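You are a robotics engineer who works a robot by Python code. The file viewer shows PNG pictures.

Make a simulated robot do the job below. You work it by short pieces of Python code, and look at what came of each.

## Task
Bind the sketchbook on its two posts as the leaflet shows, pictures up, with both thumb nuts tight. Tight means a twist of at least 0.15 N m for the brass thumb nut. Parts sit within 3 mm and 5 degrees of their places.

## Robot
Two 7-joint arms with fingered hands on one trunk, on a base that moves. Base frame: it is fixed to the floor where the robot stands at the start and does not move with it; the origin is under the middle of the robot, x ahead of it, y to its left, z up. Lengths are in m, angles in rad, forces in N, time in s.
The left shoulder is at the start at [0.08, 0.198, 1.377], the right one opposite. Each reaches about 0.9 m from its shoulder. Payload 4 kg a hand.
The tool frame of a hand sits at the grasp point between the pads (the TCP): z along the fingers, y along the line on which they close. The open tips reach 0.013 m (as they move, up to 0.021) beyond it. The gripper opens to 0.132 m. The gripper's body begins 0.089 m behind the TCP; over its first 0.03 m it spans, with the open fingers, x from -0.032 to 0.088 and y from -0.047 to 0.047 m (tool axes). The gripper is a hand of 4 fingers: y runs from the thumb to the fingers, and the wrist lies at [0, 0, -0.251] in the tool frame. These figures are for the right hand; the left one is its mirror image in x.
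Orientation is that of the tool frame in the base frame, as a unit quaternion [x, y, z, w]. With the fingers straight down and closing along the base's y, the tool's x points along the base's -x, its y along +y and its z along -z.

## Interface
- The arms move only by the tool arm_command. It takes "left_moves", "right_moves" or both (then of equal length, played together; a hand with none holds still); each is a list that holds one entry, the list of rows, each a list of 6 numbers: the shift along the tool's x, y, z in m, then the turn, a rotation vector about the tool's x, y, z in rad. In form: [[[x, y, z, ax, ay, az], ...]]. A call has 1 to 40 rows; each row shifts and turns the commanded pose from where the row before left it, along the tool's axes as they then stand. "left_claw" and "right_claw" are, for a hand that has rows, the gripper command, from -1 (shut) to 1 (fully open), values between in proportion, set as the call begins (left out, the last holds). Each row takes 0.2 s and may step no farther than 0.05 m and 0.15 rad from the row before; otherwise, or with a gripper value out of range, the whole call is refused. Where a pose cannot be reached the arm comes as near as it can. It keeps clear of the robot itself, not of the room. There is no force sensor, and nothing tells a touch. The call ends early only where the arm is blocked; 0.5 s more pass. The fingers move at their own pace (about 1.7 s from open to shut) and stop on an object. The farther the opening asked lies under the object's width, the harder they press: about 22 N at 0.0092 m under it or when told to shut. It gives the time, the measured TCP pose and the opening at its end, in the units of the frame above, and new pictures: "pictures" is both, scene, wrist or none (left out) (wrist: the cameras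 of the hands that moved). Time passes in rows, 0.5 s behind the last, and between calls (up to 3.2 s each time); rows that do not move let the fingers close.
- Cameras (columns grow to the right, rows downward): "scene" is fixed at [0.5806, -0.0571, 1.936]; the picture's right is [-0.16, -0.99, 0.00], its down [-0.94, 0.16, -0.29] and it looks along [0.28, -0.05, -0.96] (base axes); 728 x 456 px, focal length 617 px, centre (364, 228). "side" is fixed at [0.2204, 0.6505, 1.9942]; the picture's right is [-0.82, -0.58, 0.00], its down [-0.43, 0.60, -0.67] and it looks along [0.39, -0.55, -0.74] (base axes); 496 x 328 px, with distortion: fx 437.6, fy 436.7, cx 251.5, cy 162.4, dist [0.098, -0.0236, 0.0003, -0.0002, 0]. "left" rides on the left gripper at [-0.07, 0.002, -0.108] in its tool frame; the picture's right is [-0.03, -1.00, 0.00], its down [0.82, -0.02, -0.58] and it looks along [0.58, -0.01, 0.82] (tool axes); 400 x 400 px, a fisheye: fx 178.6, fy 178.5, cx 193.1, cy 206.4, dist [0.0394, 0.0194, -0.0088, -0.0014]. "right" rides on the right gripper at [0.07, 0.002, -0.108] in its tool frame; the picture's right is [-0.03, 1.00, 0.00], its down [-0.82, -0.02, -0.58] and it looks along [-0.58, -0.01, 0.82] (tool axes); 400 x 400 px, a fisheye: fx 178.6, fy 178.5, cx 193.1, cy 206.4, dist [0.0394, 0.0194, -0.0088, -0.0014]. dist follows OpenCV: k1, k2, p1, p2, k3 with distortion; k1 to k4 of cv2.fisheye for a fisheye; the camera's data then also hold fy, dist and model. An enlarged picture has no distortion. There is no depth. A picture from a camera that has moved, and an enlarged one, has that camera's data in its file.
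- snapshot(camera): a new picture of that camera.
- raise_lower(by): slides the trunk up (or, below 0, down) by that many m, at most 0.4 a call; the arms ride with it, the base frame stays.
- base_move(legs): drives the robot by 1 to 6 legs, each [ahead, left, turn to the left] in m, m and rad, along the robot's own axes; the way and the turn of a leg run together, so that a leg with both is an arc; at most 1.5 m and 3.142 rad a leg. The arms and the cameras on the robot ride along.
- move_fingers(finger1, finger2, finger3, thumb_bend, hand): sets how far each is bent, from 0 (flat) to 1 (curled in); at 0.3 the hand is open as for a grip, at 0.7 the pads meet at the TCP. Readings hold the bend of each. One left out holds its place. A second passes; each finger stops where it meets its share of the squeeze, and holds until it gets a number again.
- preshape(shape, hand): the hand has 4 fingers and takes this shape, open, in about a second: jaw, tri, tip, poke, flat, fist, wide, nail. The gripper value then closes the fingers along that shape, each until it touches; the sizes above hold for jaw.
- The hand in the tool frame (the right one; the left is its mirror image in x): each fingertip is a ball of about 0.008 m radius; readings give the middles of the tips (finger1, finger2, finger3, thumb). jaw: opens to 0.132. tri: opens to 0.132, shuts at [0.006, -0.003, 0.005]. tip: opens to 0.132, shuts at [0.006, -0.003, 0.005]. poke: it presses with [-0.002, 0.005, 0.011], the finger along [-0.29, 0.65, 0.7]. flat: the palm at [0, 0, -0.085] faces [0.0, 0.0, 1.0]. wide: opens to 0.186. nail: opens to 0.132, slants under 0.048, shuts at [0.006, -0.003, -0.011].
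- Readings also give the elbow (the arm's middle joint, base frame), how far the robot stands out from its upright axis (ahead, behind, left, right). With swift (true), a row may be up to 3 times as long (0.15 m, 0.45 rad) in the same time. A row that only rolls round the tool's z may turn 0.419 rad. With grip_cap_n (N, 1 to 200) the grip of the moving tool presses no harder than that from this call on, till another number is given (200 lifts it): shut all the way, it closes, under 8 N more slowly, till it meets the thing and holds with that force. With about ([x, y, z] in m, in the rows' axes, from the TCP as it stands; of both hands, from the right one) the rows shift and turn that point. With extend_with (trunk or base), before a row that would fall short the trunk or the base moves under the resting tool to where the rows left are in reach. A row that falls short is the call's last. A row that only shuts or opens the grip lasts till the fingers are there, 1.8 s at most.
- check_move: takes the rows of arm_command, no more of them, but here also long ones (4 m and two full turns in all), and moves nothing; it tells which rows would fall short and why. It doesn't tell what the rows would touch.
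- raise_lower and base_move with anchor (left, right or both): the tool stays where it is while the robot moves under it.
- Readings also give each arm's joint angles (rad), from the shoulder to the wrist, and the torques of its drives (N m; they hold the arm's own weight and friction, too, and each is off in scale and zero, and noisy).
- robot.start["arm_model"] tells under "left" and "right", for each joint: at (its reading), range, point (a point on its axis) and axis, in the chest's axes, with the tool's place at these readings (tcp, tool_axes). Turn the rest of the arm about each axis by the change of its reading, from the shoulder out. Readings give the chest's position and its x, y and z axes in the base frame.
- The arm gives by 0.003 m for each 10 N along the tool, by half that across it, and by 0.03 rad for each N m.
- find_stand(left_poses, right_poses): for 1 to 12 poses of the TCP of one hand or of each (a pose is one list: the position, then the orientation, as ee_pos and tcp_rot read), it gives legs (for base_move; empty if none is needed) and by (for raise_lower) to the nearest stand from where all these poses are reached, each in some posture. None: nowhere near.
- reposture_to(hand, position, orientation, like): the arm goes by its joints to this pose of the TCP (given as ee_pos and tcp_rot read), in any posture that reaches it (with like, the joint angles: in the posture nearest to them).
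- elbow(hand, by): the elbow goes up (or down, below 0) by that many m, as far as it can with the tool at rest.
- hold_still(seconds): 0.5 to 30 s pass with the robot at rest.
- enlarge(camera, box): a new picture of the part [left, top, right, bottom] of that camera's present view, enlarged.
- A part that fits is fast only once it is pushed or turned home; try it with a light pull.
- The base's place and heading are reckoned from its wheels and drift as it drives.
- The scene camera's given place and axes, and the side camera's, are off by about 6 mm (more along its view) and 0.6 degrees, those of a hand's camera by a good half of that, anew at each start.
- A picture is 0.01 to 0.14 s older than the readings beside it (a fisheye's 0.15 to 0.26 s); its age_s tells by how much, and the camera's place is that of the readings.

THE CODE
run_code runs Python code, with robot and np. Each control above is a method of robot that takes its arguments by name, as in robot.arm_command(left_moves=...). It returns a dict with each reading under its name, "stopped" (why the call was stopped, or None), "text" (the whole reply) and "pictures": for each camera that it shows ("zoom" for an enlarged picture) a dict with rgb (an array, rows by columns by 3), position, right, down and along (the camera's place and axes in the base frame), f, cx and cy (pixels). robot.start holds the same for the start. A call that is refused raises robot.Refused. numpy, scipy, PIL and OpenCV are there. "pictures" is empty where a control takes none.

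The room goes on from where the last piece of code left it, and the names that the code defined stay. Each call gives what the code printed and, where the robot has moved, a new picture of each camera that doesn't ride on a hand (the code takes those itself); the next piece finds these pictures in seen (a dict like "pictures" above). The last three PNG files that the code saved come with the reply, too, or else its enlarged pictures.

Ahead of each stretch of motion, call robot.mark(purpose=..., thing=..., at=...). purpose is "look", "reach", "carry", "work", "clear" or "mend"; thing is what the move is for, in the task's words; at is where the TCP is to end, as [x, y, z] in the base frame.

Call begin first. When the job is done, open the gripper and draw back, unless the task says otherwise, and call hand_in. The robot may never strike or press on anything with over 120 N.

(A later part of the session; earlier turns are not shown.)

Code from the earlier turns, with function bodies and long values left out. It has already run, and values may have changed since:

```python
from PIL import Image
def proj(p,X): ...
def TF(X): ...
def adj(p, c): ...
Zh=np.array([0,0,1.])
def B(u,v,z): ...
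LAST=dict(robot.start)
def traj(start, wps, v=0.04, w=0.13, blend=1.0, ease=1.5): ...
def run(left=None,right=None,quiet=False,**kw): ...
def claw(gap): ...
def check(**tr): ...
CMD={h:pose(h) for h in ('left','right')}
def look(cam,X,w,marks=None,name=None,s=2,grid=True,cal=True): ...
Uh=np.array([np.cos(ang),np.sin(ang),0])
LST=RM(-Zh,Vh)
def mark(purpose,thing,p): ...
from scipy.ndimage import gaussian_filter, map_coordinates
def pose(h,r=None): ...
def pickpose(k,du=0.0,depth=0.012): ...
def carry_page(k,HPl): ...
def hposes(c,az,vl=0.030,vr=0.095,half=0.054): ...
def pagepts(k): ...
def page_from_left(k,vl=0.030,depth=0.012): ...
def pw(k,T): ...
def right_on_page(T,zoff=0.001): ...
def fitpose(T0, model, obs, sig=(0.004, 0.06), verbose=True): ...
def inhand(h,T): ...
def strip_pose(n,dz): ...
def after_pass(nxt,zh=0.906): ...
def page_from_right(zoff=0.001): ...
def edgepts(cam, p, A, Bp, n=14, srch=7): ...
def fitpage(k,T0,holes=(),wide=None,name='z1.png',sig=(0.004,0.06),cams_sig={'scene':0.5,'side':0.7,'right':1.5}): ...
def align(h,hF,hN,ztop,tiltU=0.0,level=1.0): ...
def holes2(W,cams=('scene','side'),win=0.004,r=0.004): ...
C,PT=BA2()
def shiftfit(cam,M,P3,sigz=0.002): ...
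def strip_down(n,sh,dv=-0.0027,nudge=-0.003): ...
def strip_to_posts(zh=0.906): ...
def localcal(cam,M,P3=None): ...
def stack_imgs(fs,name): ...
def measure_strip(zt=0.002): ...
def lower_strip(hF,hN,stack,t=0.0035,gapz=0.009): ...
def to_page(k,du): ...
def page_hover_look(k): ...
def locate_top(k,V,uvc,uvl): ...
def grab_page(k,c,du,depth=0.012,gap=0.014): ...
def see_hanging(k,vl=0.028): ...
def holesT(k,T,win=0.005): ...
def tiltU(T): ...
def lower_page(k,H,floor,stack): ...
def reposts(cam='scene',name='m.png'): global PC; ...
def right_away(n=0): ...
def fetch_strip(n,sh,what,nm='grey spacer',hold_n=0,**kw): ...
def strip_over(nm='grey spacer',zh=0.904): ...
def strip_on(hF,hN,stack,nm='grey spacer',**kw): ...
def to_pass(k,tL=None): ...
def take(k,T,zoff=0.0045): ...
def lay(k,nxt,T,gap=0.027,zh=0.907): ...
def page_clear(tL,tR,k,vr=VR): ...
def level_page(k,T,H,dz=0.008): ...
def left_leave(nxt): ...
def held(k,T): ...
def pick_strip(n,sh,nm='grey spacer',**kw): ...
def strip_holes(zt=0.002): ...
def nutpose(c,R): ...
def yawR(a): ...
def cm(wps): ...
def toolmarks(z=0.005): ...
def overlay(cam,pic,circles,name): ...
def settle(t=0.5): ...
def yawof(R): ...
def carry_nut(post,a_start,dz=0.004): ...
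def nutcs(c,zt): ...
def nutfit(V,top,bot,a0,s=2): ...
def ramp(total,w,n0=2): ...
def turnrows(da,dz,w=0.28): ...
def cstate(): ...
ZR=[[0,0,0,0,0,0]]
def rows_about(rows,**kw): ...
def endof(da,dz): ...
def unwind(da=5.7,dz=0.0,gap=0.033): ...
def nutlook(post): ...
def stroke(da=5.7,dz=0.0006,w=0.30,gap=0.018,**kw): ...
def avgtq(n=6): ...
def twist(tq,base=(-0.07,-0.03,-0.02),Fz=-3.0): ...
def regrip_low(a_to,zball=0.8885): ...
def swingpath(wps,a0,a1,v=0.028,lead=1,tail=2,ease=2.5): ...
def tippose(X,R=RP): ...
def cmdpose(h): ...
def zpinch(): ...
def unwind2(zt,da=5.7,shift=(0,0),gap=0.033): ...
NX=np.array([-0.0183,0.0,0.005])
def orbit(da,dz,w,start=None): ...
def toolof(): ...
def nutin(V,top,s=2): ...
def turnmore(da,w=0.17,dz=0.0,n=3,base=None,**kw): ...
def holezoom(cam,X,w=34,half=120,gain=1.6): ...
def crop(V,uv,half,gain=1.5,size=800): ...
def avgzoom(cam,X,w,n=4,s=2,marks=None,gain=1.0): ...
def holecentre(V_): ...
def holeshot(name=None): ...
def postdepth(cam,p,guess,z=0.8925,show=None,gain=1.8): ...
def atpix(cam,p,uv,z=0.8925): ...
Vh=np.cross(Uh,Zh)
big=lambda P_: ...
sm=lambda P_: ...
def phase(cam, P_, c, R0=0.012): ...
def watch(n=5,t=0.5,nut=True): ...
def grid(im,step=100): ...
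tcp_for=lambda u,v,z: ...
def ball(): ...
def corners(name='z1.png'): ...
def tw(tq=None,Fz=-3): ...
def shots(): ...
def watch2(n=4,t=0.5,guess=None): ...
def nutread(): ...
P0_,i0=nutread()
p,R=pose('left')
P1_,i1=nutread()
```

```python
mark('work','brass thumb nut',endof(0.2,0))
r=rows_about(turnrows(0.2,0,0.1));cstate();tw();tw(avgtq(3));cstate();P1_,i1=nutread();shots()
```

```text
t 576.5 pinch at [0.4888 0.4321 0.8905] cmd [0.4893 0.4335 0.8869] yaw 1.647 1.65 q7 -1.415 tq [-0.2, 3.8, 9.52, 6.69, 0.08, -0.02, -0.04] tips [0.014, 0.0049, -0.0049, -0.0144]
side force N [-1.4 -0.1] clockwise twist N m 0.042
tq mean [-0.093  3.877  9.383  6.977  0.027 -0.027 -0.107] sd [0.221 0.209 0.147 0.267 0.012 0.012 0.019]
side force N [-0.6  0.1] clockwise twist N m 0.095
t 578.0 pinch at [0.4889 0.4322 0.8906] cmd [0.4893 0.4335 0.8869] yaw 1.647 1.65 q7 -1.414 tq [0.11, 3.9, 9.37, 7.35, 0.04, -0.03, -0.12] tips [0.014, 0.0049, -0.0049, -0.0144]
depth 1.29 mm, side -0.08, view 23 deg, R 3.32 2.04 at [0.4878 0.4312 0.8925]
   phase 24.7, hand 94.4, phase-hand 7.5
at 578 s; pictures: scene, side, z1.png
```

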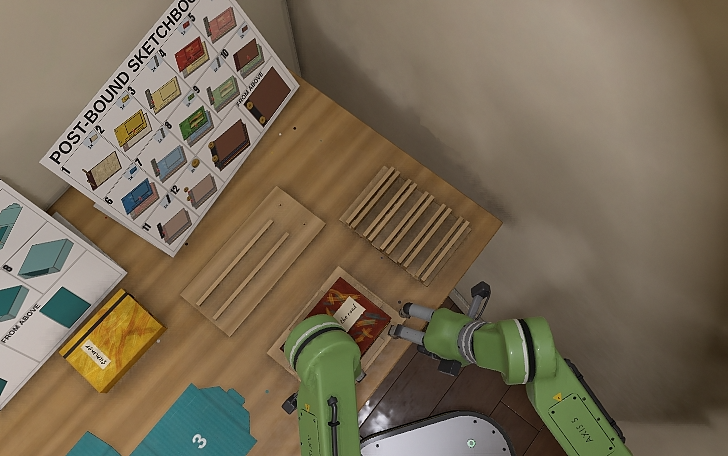

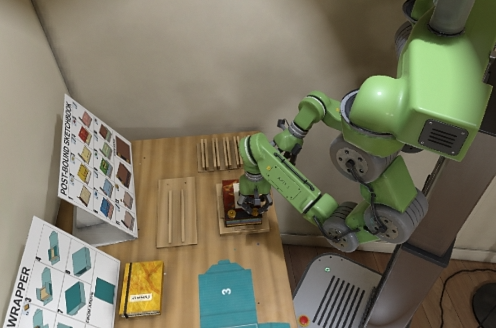

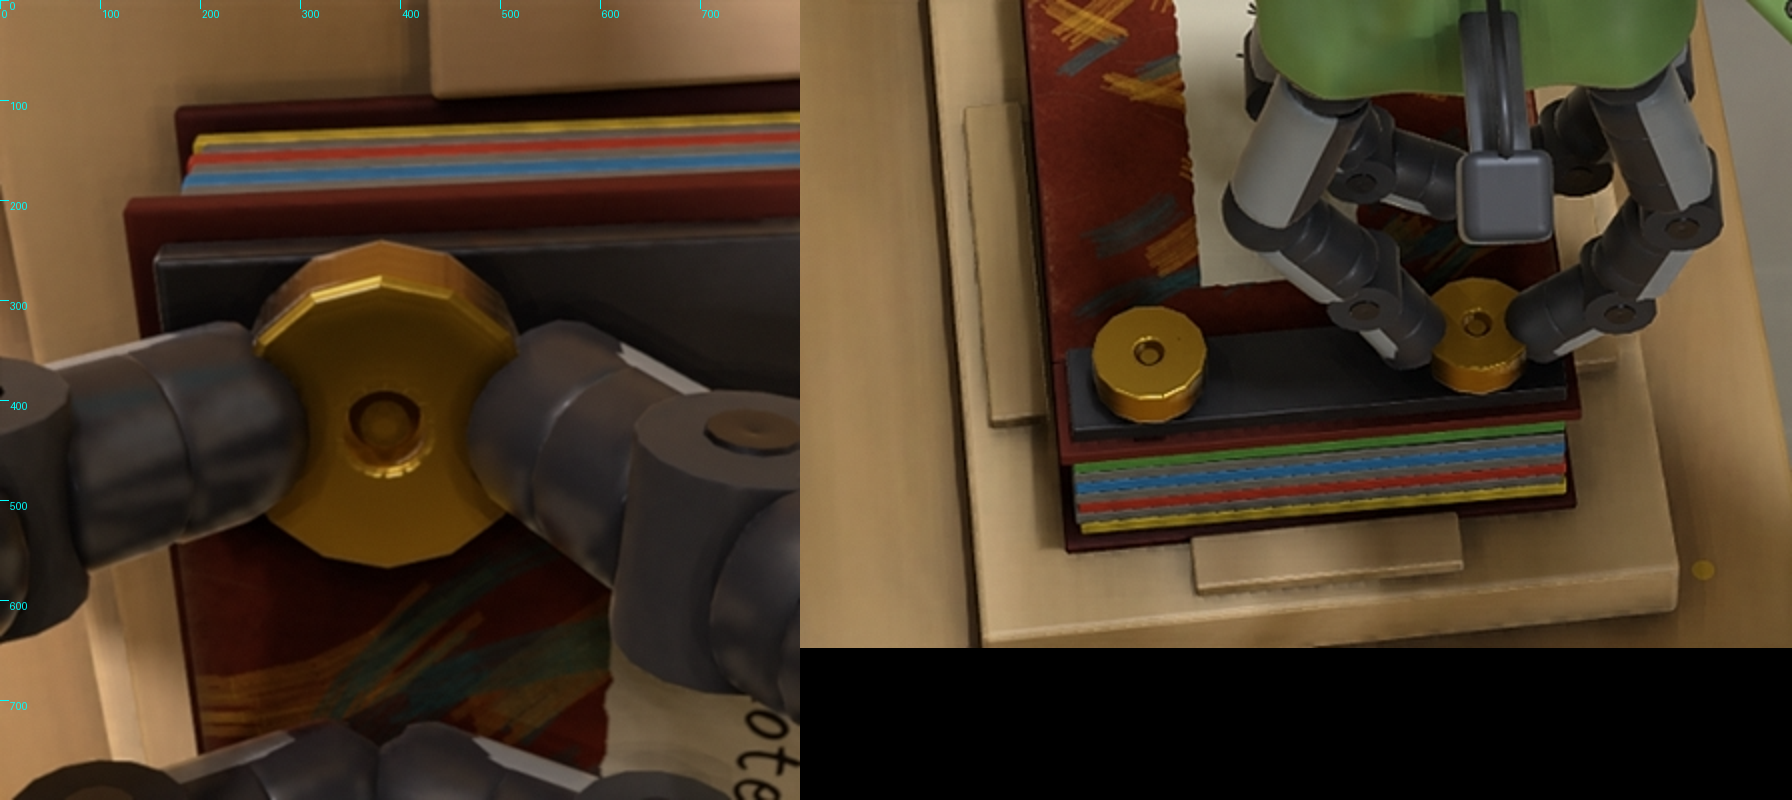

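```python
mark('work','brass thumb nut',endof(0.15,0))
r=rows_about(turnrows(0.15,0,0.075));cstate();tw();tw(avgtq(3));cstate();P1_,i1=nutread();print(LAST['left_fingertips']);shots()
```

```text
t 579.4 pinch at [0.4899 0.4325 0.8911] cmd [0.4893 0.4335 0.8869] yaw 1.798 1.8 q7 -1.546 tq [-0.26, 3.1, 9.86, 7.28, 0.29, -0.03, -0.17] tips [0.014, 0.0049, -0.0049, -0.0144]
side force N [-2.1 -0.6] clockwise twist N m 0.189
tq mean [-0.583  3.33   9.07   6.757  0.283  0.083 -0.197] sd [0.165 0.39  0.141 0.153 0.012 0.07  0.012]
side force N [-0.9 -0.7] clockwise twist N m 0.198
t 580.9 pinch at [0.4899 0.4325 0.8912] cmd [0.4893 0.4335 0.8869] yaw 1.798 1.8 q7 -1.545 tq [-0.71, 3.87, 8.87, 6.59, 0.27, 0.16, -0.2] tips [0.014, 0.0049, -0.0049, -0.0144]
depth 1.25 mm, side -0.04, view 23 deg, R 3.32 2.04 at [0.4897 0.4308 0.8925]
   phase 24.4, hand 103.0, phase-hand 24.3
[[-0.0182, 0.014, 0.0041], [0.0177, 0.0049, 0.0011], [0.0177, -0.0049, 0.0008], [-0.019, -0.0144, 0.0058]]
at 581 s; pictures: scene, side, z1.png
```

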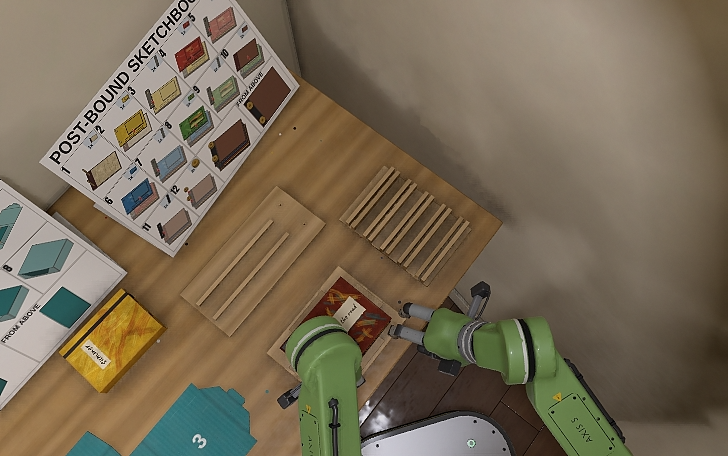

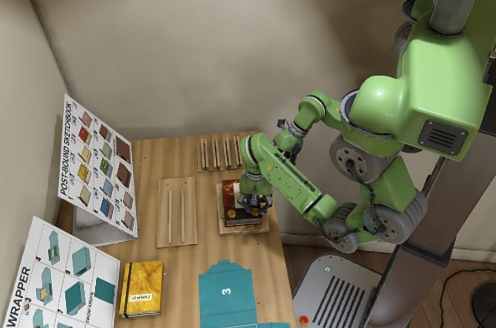

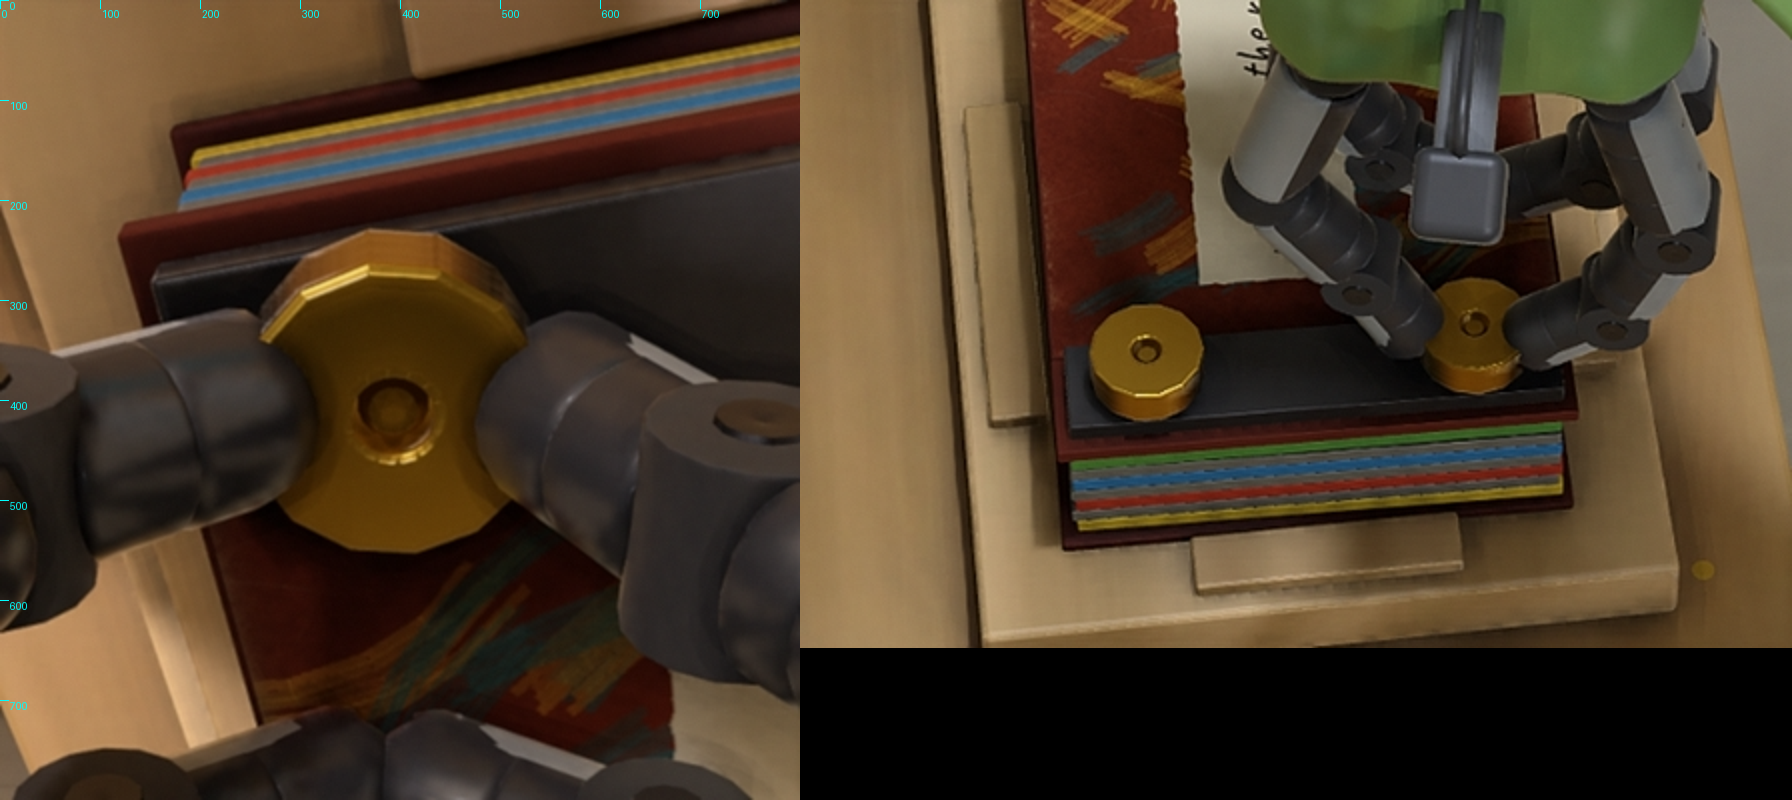

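```python
mark('work','brass thumb nut',endof(0.06,0))
r=rows_about(turnrows(0.06,0,0.04));cstate();tw();tw(avgtq(3));cstate();P1_,i1=nutread();print(LAST['left_fingertips']);shots()
```

```text
t 582.2 pinch at [0.4891 0.4322 0.8904] cmd [0.4893 0.4335 0.8869] yaw 1.859 1.86 q7 -1.602 tq [-0.8, 2.91, 8.92, 5.82, 0.41, 0.01, -0.13] tips [0.014, 0.0049, -0.0049, -0.0144]
side force N [-2.9 -1. ] clockwise twist N m 0.166
tq mean [-0.78   2.88   8.127  6.317  0.42   0.107 -0.223] sd [0.261 0.135 0.156 0.213 0.036 0.029 0.009]
side force N [-1.6 -1.1] clockwise twist N m 0.237
t 583.7 pinch at [0.4891 0.4322 0.8904] cmd [0.4893 0.4335 0.8869] yaw 1.859 1.86 q7 -1.6 tq [-0.89, 2.72, 7.97, 6.02, 0.47, 0.14, -0.23] tips [0.014, 0.0049, -0.0049, -0.0144]
depth 1.37 mm, side -0.08, view 23 deg, R 3.32 2.04 at [0.4899 0.4298 0.8925]
   phase 22.1, hand 106.5, phase-hand 18.4
[[-0.0182, 0.014, 0.0041], [0.0177, 0.0049, 0.0011], [0.0177, -0.0049, 0.0008], [-0.019, -0.0144, 0.0058]]
at 584 s; pictures: scene, side, z1.png
```

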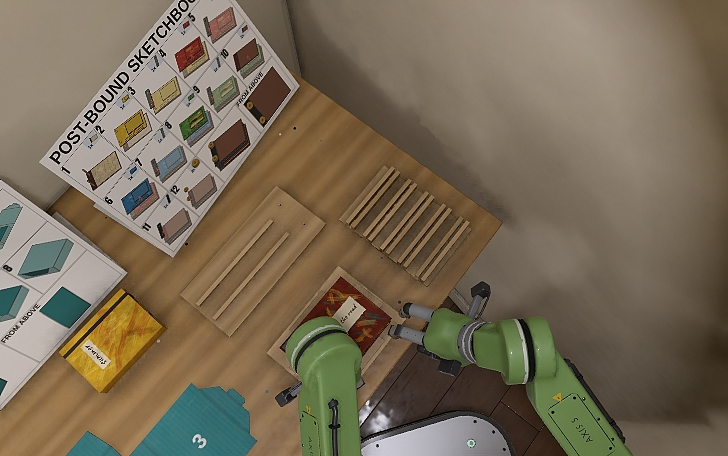

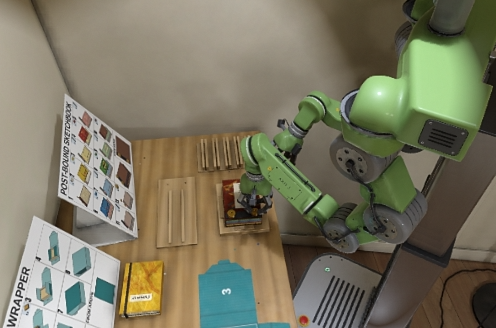

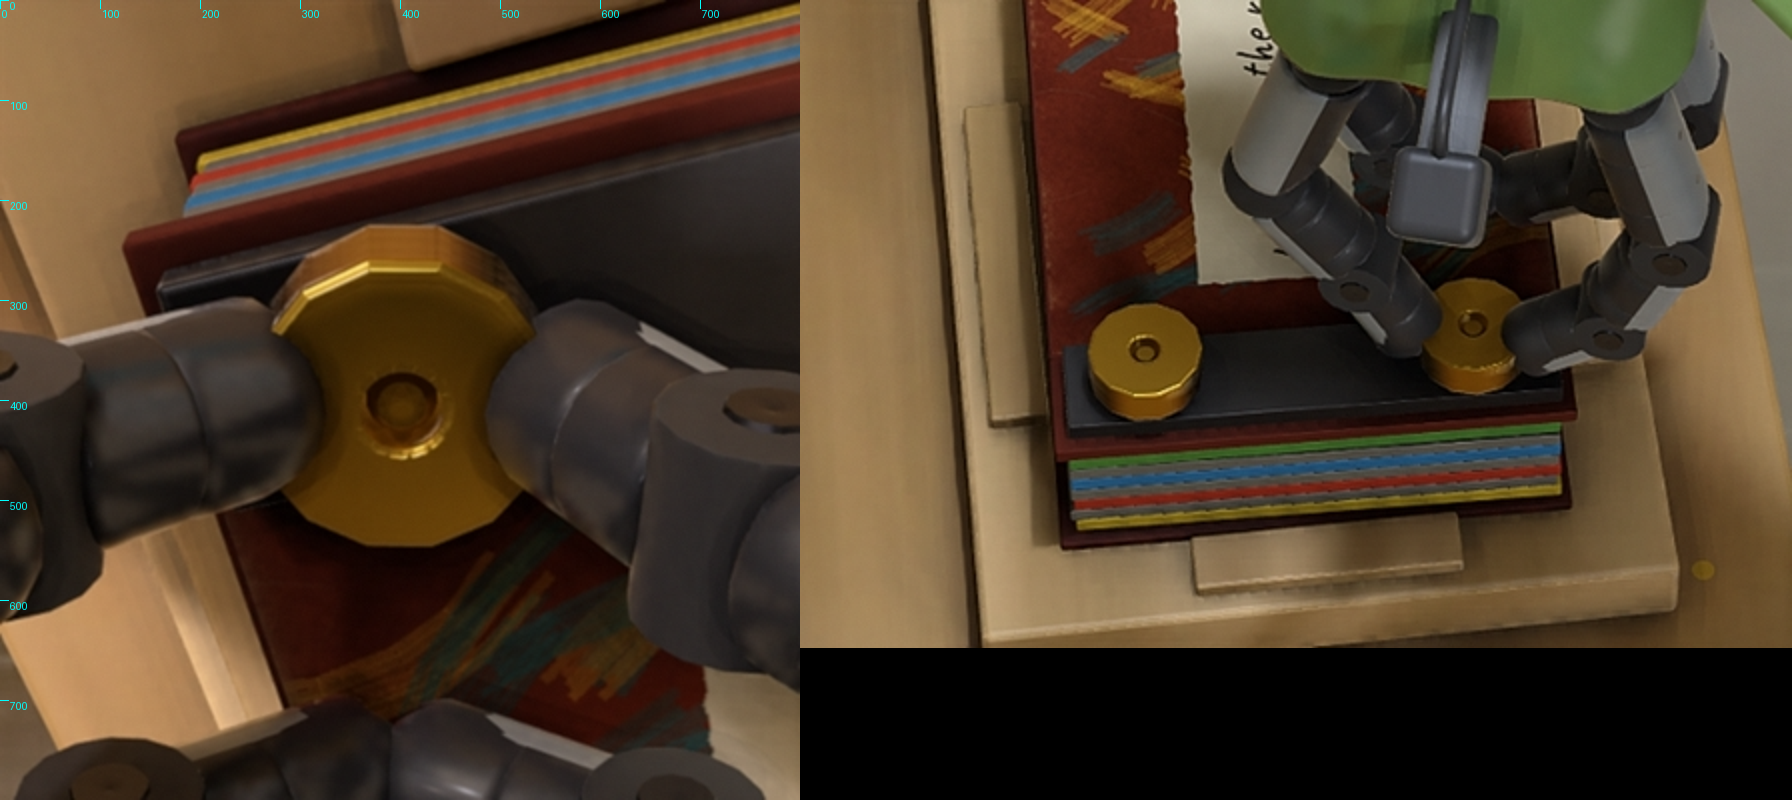

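```python
Sx=avgzoom('side',B(0.526,0.435,0.89),44,n=2,s=2)
def holeat(P_,X,cam='side'):
    uv=proj(adj(P_,C[cam]),X);g=P_['rgb'].astype(float);rr=gaussian_filter(g[...,1]/(g[...,0]+1),0.8);yy,xx=np.mgrid[:rr.shape[0],:rr.shape[1]]
    m=(rr<0.56)&(np.hypot(xx-uv[0],yy-uv[1])<22)&(g[...,0]>1.6*g[...,2]);ys,xs=np.nonzero(m);c=((xs.min()+xs.max())/2,(ys.min()+ys.max())/2);print(uv.round(1),c,xs.max()-xs.min(),ys.max()-ys.min());return atpix(cam,P_,c,0.893)
hFx,hNx=holeat(Sx,B(0.563,0.434,0.893)),holeat(Sx,B(0.491,0.432,0.893));print(TF(hFx),TF(hNx),TF(hFx-hNx))
Sx['im'].save('z2.png')
p0,R0=CMD['left'];c0=p0+R0@NX;a0=yawof(R0);dF=hFx-hNx;dF[2]=0;dF*=0.0721/np.linalg.norm(dF)
cF=c0+dF+0.0002*Uh-0.0006*Vh;a1=-2.75
cs=traj((c0,LST),[(c0+0.017*Zh+0.002*Uh,LST,0.006),(cF+0.017*Zh-0.002*Uh,LST,0.013),(cF,LST,0.0045)],ease=1.5)
n=len(cs);wv=np.minimum(1,np.minimum(np.arange(1,n+1),np.arange(n,0,-1))/2.5);wv=np.cumsum(wv)/wv.sum()
pathF=[nutpose(c[0],yawR(a0+(a1-a0)*k)) for c,k in zip(cs,wv)]
print(n,'max turn a row',np.abs(np.diff(wv)*(a1-a0)).max(),[TF(c[0]).round(3).tolist() for c in cs])
print(check(left=pathF))
```

```text
[113.1 171.6] (np.float64(118.0), np.float64(171.0)) 20 16
[375.  152.4] (np.float64(379.0), np.float64(151.0)) 20 16
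[0.5617 0.434  0.893 ] [0.4898 0.4323 0.893 ] [0.0718 0.0017 0.    ]
14 max turn a row 0.37177419354838726 [[0.49, 0.434, 0.889], [0.49, 0.434, 0.894], [0.491, 0.434, 0.9], [0.496, 0.434, 0.903], [0.507, 0.434, 0.904], [0.519, 0.434, 0.904], [0.532, 0.434, 0.904], [0.544, 0.434, 0.904], [0.555, 0.435, 0.903], [0.56, 0.435, 0.901], [0.56, 0.435, 0.896], [0.561, 0.435, 0.892], [0.561, 0.435, 0.888], [0.562, 0.435, 0.887]]
every row is in reach
left
at 584 s; pictures: scene, side, z2.png
```

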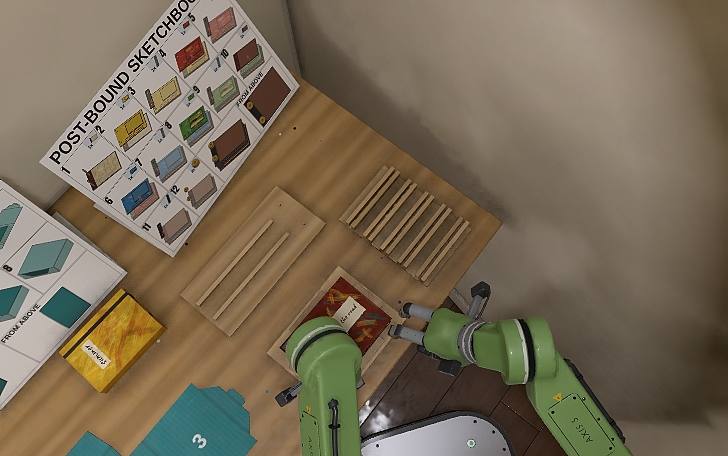

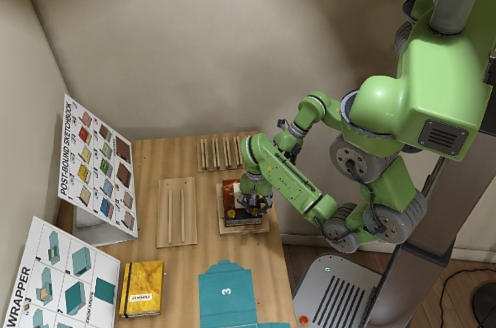

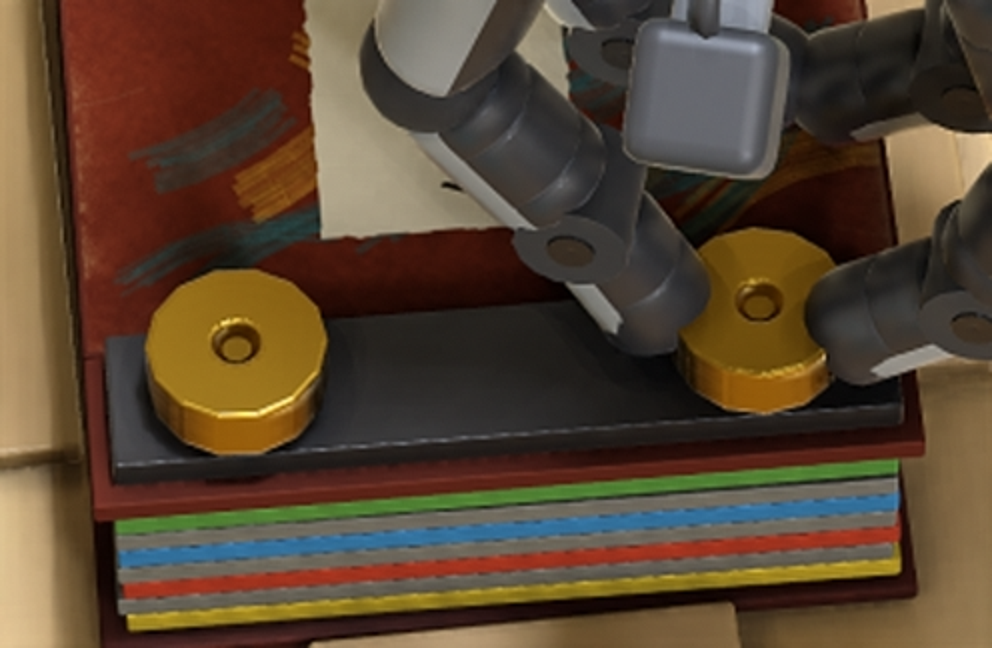

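```python
mark('reach','brass thumb nut',pathF[-1][0])
r=run(left=[CMD['left']]*2+pathF,left_claw=claw(0.038),swift=True,quiet=True);settle();cstate();shots()
PFa,_=nutread()
PNa,_=holezoom('left',B(0.4905,0.4315,0.893),w=40);im_,dep,c_=postdepth2('left',PNa,B(0.4905,0.4315,0.893));im_,dep,c_=postdepth2('left',PNa,c_);print('N',phase('left',PNa,c_))
Image.fromarray(np.hstack([big(PFa),big(PNa)])).save('z2.png')
```

```text
t 589.1 pinch at [0.561  0.4339 0.8913] cmd [0.5616 0.4346 0.8869] yaw -2.746 -2.75 q7 2.503 tq [0.09, 4.18, 11.17, 7.09, -0.02, 0.05, -0.01] tips [0.0267, 0.0263, -0.0265, -0.0268]
depth 1.53 mm, side -0.04, view 24 deg, R 3.40 2.04 at [0.5639 0.4326 0.8925]
   phase 13.7, hand -157.3, phase-hand 16.7
depth 1.37 mm, side 0.01, view 47 deg, R 3.32 2.00 at [0.4911 0.431  0.8925]
depth 1.37 mm, side 0.01, view 47 deg, R 3.32 2.00 at [0.4911 0.431  0.8925]
N (np.float64(0.4634855590648961), np.float64(12.526160806087448), np.float64(0.5933309306766242))
at 589 s; pictures: scene, side, z1.png, z2.png
```

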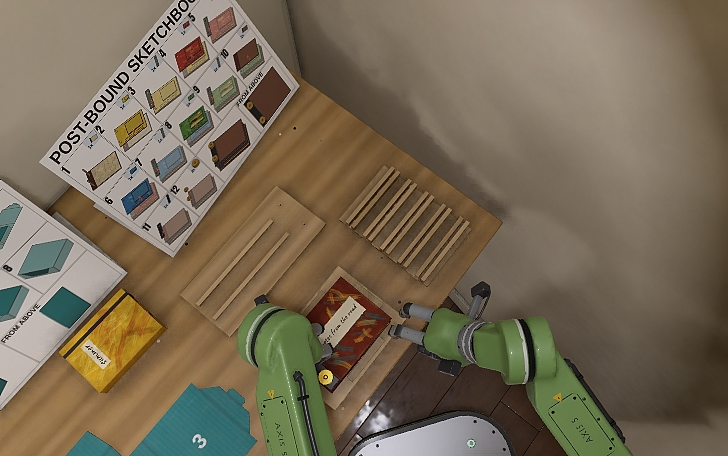

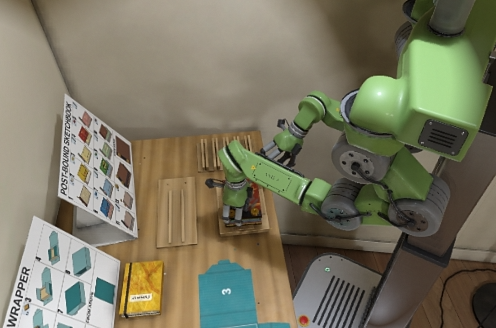

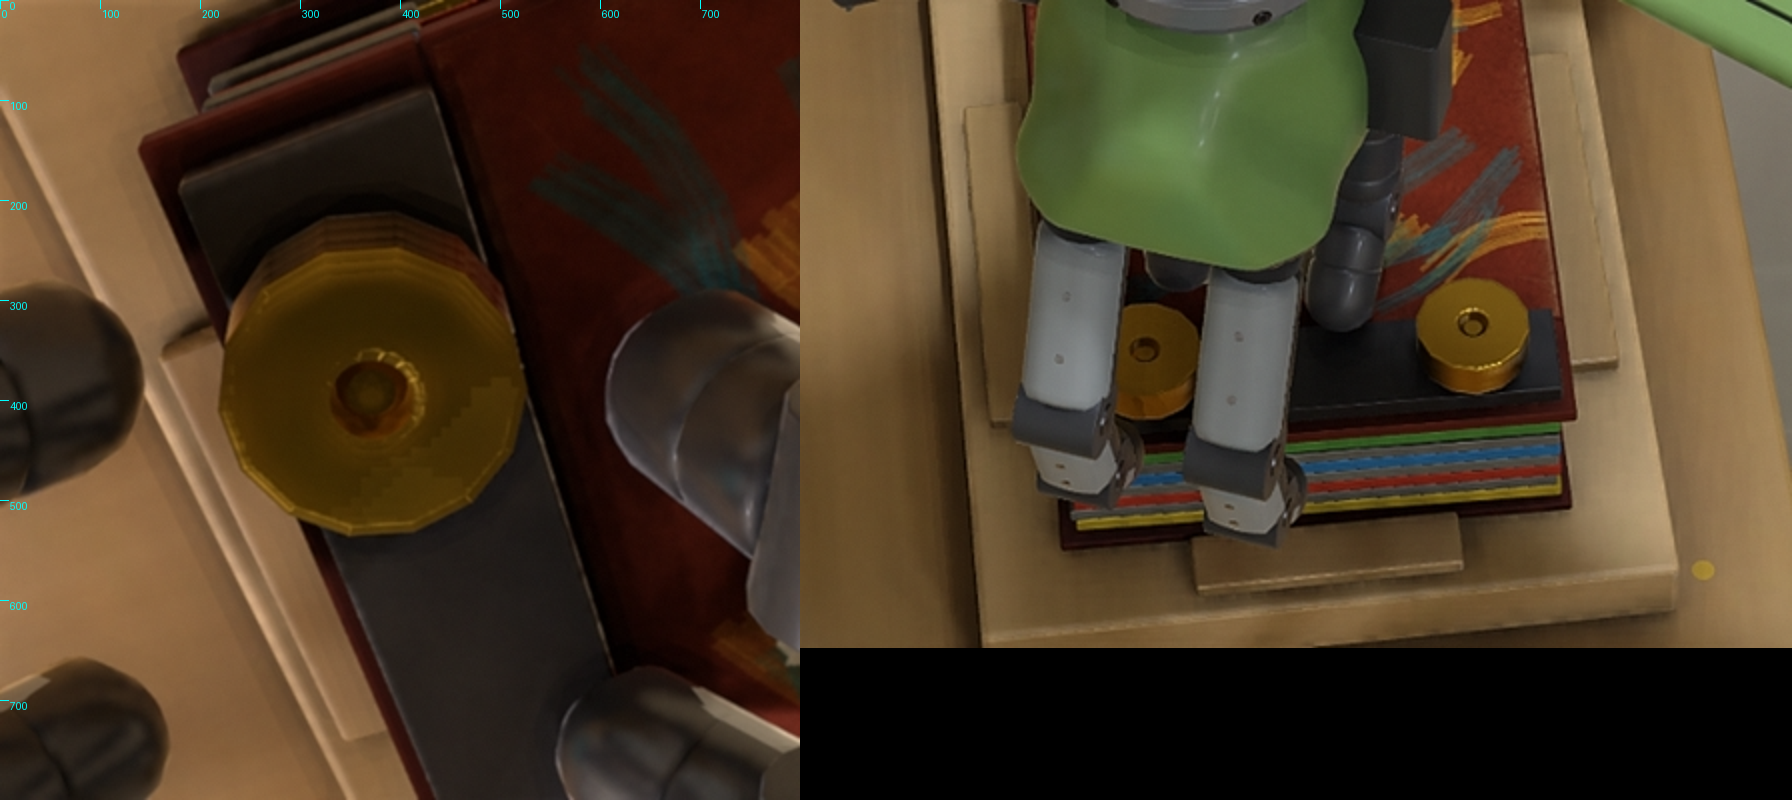

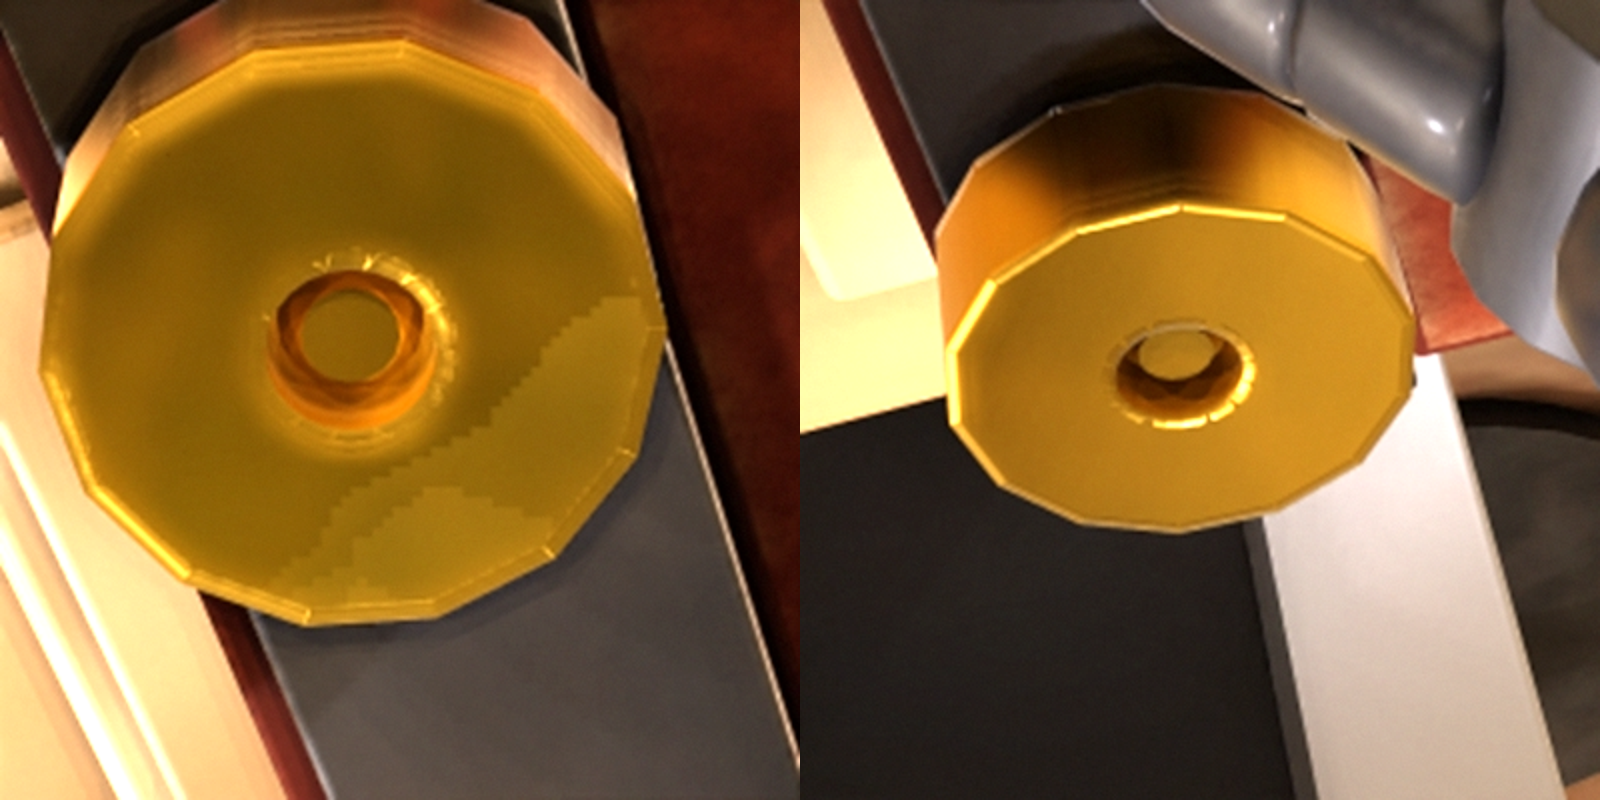

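```python
mark('work','brass thumb nut',endof(2.1,0.0003))
r=rows_about(ZR+turnrows(2.1,0.0003,0.28),left_claw=claw(0.018));cstate();tw();P0_,_=nutread()
r=rows_about(ZR*4+turnrows(0.22,0,0.11),left_claw=-1,grip_cap_n=200);cstate();tw();tw(avgtq(2));P1_,_=nutread();print(LAST['left_fingertips']);shots()
```

```text
(swift)
t 592.5 pinch at [0.5617 0.4333 0.8919] cmd [0.5616 0.4346 0.8866] yaw -0.644 -0.65 q7 0.454 tq [0.64, 5.43, 11.43, 7.36, -0.31, -0.05, 0.07] tips [0.019, 0.0128, -0.0136, -0.0178]
side force N [-0.   0.8] clockwise twist N m -0.094
depth 1.41 mm, side 0.01, view 25 deg, R 3.36 2.04 at [0.5645 0.4331 0.8925]
   phase 14.9, hand -36.9, phase-hand 0.4
t 595.0 pinch at [0.5617 0.4338 0.8912] cmd [0.5616 0.4346 0.8866] yaw -0.431 -0.43 q7 0.257 tq [0.38, 6.52, 10.55, 7.11, -0.45, -0.28, -0.09] tips [0.0167, 0.006, -0.0043, -0.0157]
side force N [-0.3  1.5] clockwise twist N m 0.052
tq mean [ 0.27   5.55  11.4    6.7   -0.295 -0.28  -0.11 ] sd [0.08  0.15  0.18  0.3   0.025 0.03  0.   ]
side force N [-0.8  0.9] clockwise twist N m 0.069
depth 1.43 mm, side -0.01, view 24 deg, R 3.36 2.04 at [0.5634 0.4353 0.8925]
   phase 16.5, hand -24.8, phase-hand 15.6
[[-0.0185, 0.0167, 0.0039], [0.0183, 0.006, -0.0001], [0.0177, -0.0043, -0.0001], [-0.0179, -0.0157, 0.0055]]
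at 596 s; pictures: scene, side, z1.png
```

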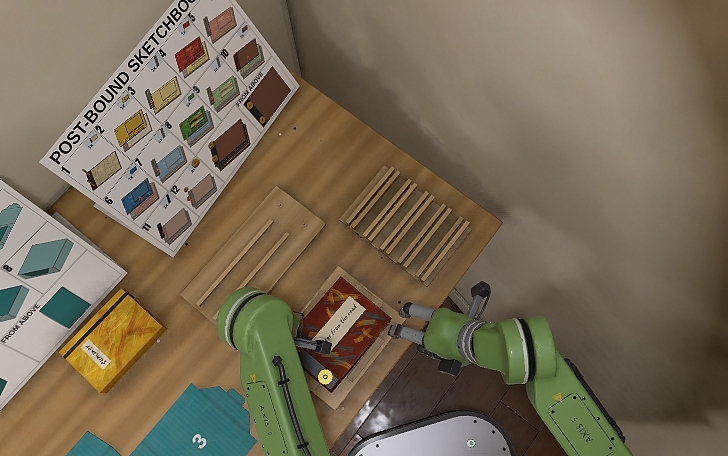

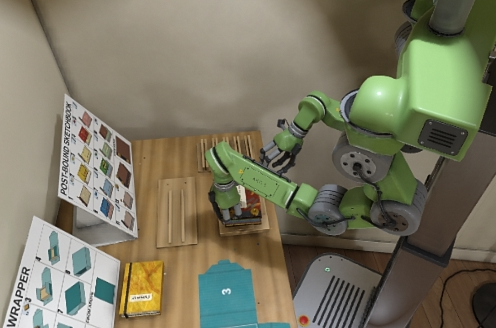

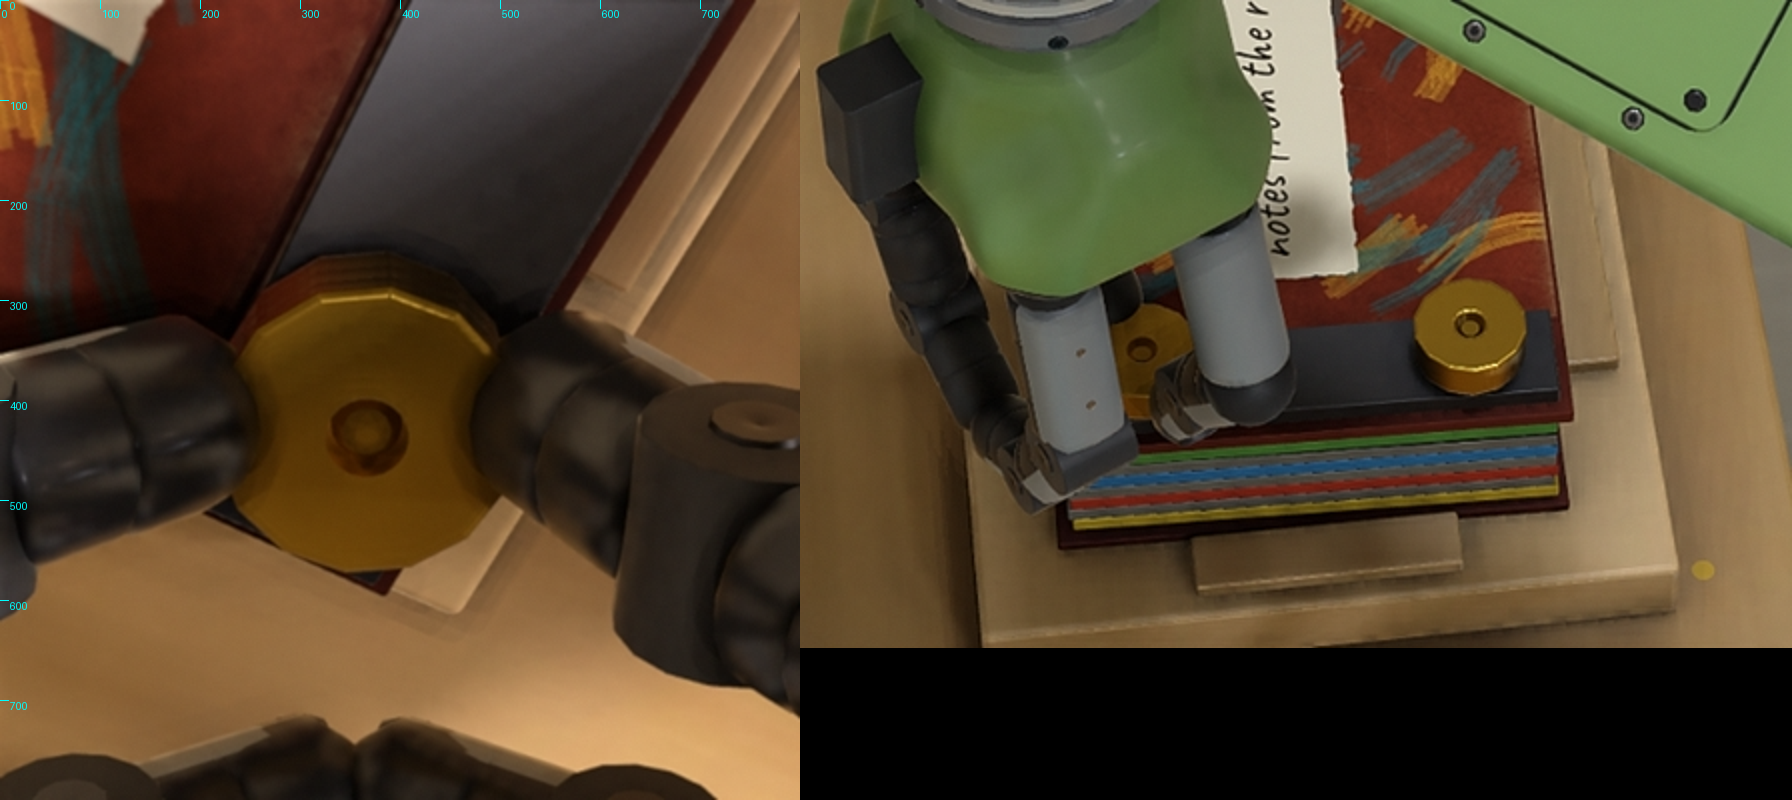

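```python
mark('work','brass thumb nut',endof(0.16,0))
r=rows_about(turnrows(0.16,0,0.08));cstate();tw();tw(avgtq(3));cstate();P1_,i1=nutread();print(LAST['left_fingertips']);shots()
```

```text
t 597.3 pinch at [0.5612 0.4345 0.8917] cmd [0.5616 0.4346 0.8866] yaw -0.274 -0.27 q7 0.11 tq [0.98, 6.07, 10.6, 6.31, -0.41, -0.49, -0.24] tips [0.0168, 0.006, -0.0043, -0.0157]
side force N [-1.2  1.5] clockwise twist N m 0.186
tq mean [ 0.213  5.397 10.707  6.697 -0.36  -0.46  -0.207] sd [0.04  0.158 0.087 0.189 0.029 0.024 0.026]
side force N [-1.4  1.3] clockwise twist N m 0.153
t 598.8 pinch at [0.5612 0.4345 0.8917] cmd [0.5616 0.4346 0.8866] yaw -0.274 -0.27 q7 0.11 tq [0.18, 5.28, 10.82, 6.81, -0.39, -0.46, -0.23] tips [0.0168, 0.006, -0.0043, -0.0157]
depth 1.51 mm, side 0.02, view 24 deg, R 3.40 2.04 at [0.5635 0.4346 0.8925]
   phase 21.8, hand -15.7, phase-hand 11.8
[[-0.0177, 0.0168, 0.0039], [0.0183, 0.006, -0.0001], [0.0177, -0.0043, -0.0001], [-0.0196, -0.0157, 0.0046]]
at 599 s; pictures: scene, side, z1.png
```

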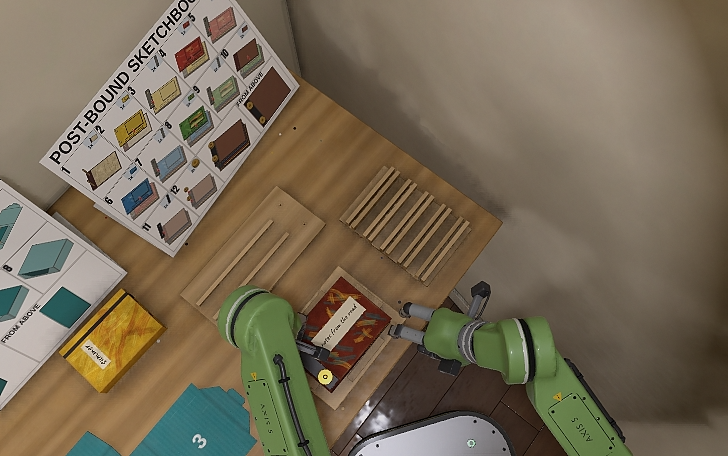

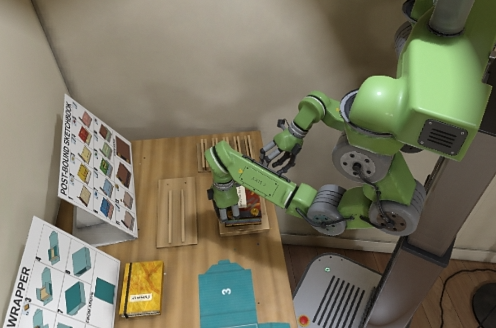

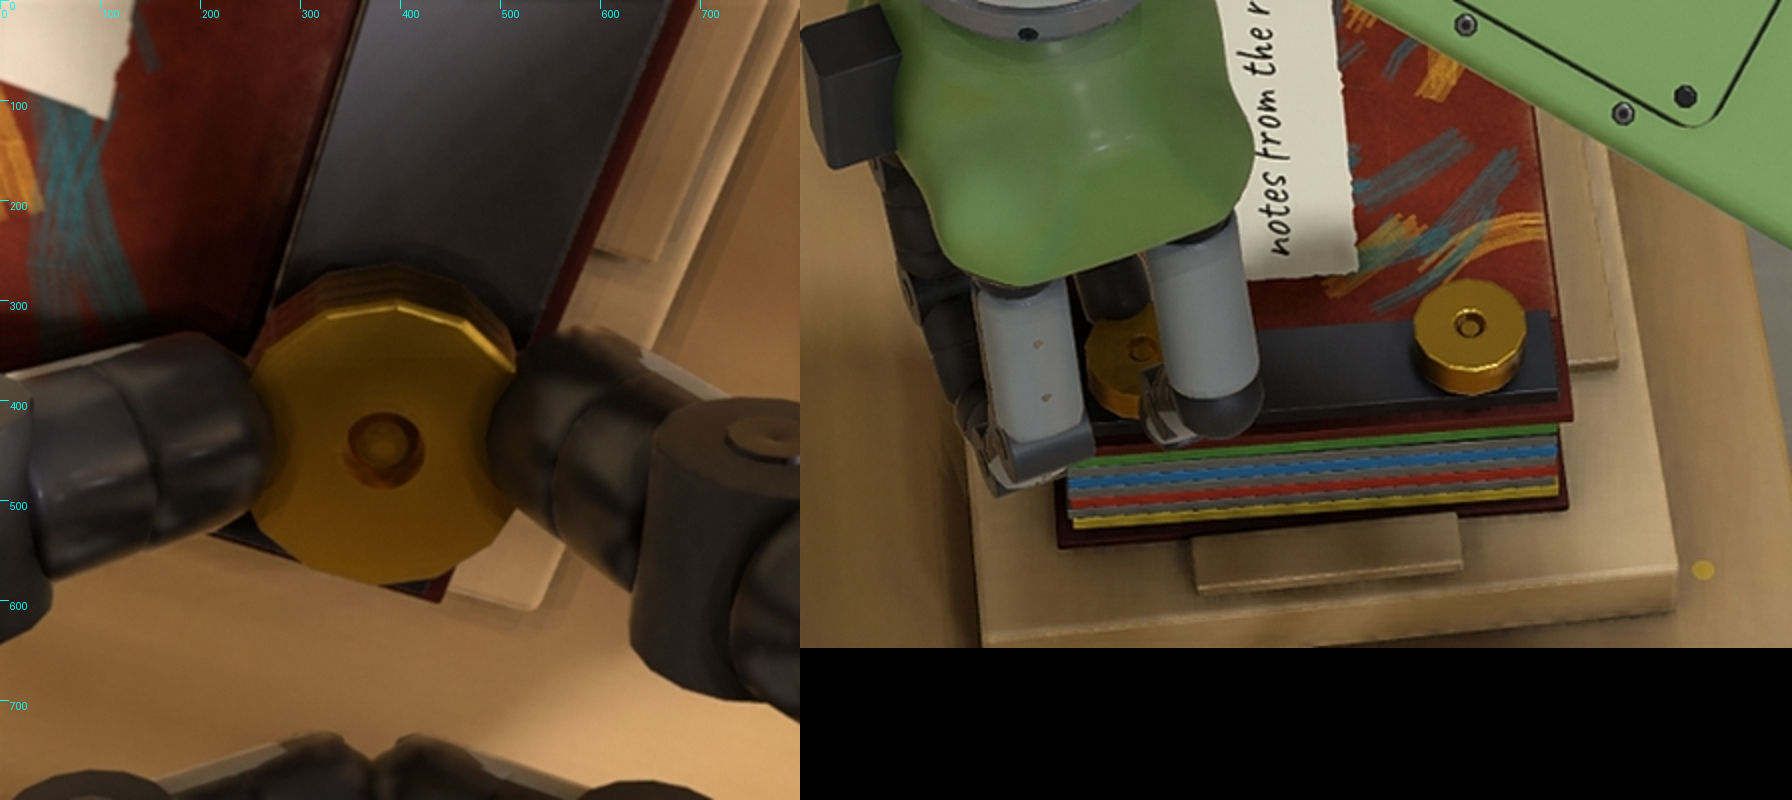

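```python
mark('work','brass thumb nut',endof(0.11,0))
r=rows_about(turnrows(0.11,0,0.06));cstate();tw();tw(avgtq(4));cstate();P1_,i1=nutread();print(LAST['left_fingertips']);shots()
```

```text
t 600.4 pinch at [0.5617 0.433  0.8916] cmd [0.5616 0.4346 0.8866] yaw -0.166 -0.16 q7 0.01 tq [0.52, 4.95, 11.19, 6.34, -0.44, -0.6, -0.25] tips [0.0168, 0.006, -0.0043, -0.0157]
side force N [-1.8  1.6] clockwise twist N m 0.186
tq mean [ 0.402  5.102 10.47   6.578 -0.472 -0.752 -0.228] sd [0.186 0.339 0.215 0.078 0.035 0.024 0.044]
side force N [-2.7  1.7] clockwise twist N m 0.15
t 602.5 pinch at [0.5616 0.4329 0.8916] cmd [0.5616 0.4346 0.8866] yaw -0.166 -0.16 q7 0.01 tq [0.12, 5.24, 10.81, 6.65, -0.52, -0.72, -0.16] tips [0.0168, 0.006, -0.0043, -0.0157]
depth 1.48 mm, side 0.04, view 24 deg, R 3.36 2.04 at [0.5633 0.4347 0.8925]
   phase 1.1, hand -9.5, phase-hand 10.7
[[-0.0177, 0.0168, 0.0039], [0.0183, 0.006, -0.0001], [0.0177, -0.0043, -0.0001], [-0.0196, -0.0157, 0.0046]]
at 602 s; pictures: scene, side, z1.png
```

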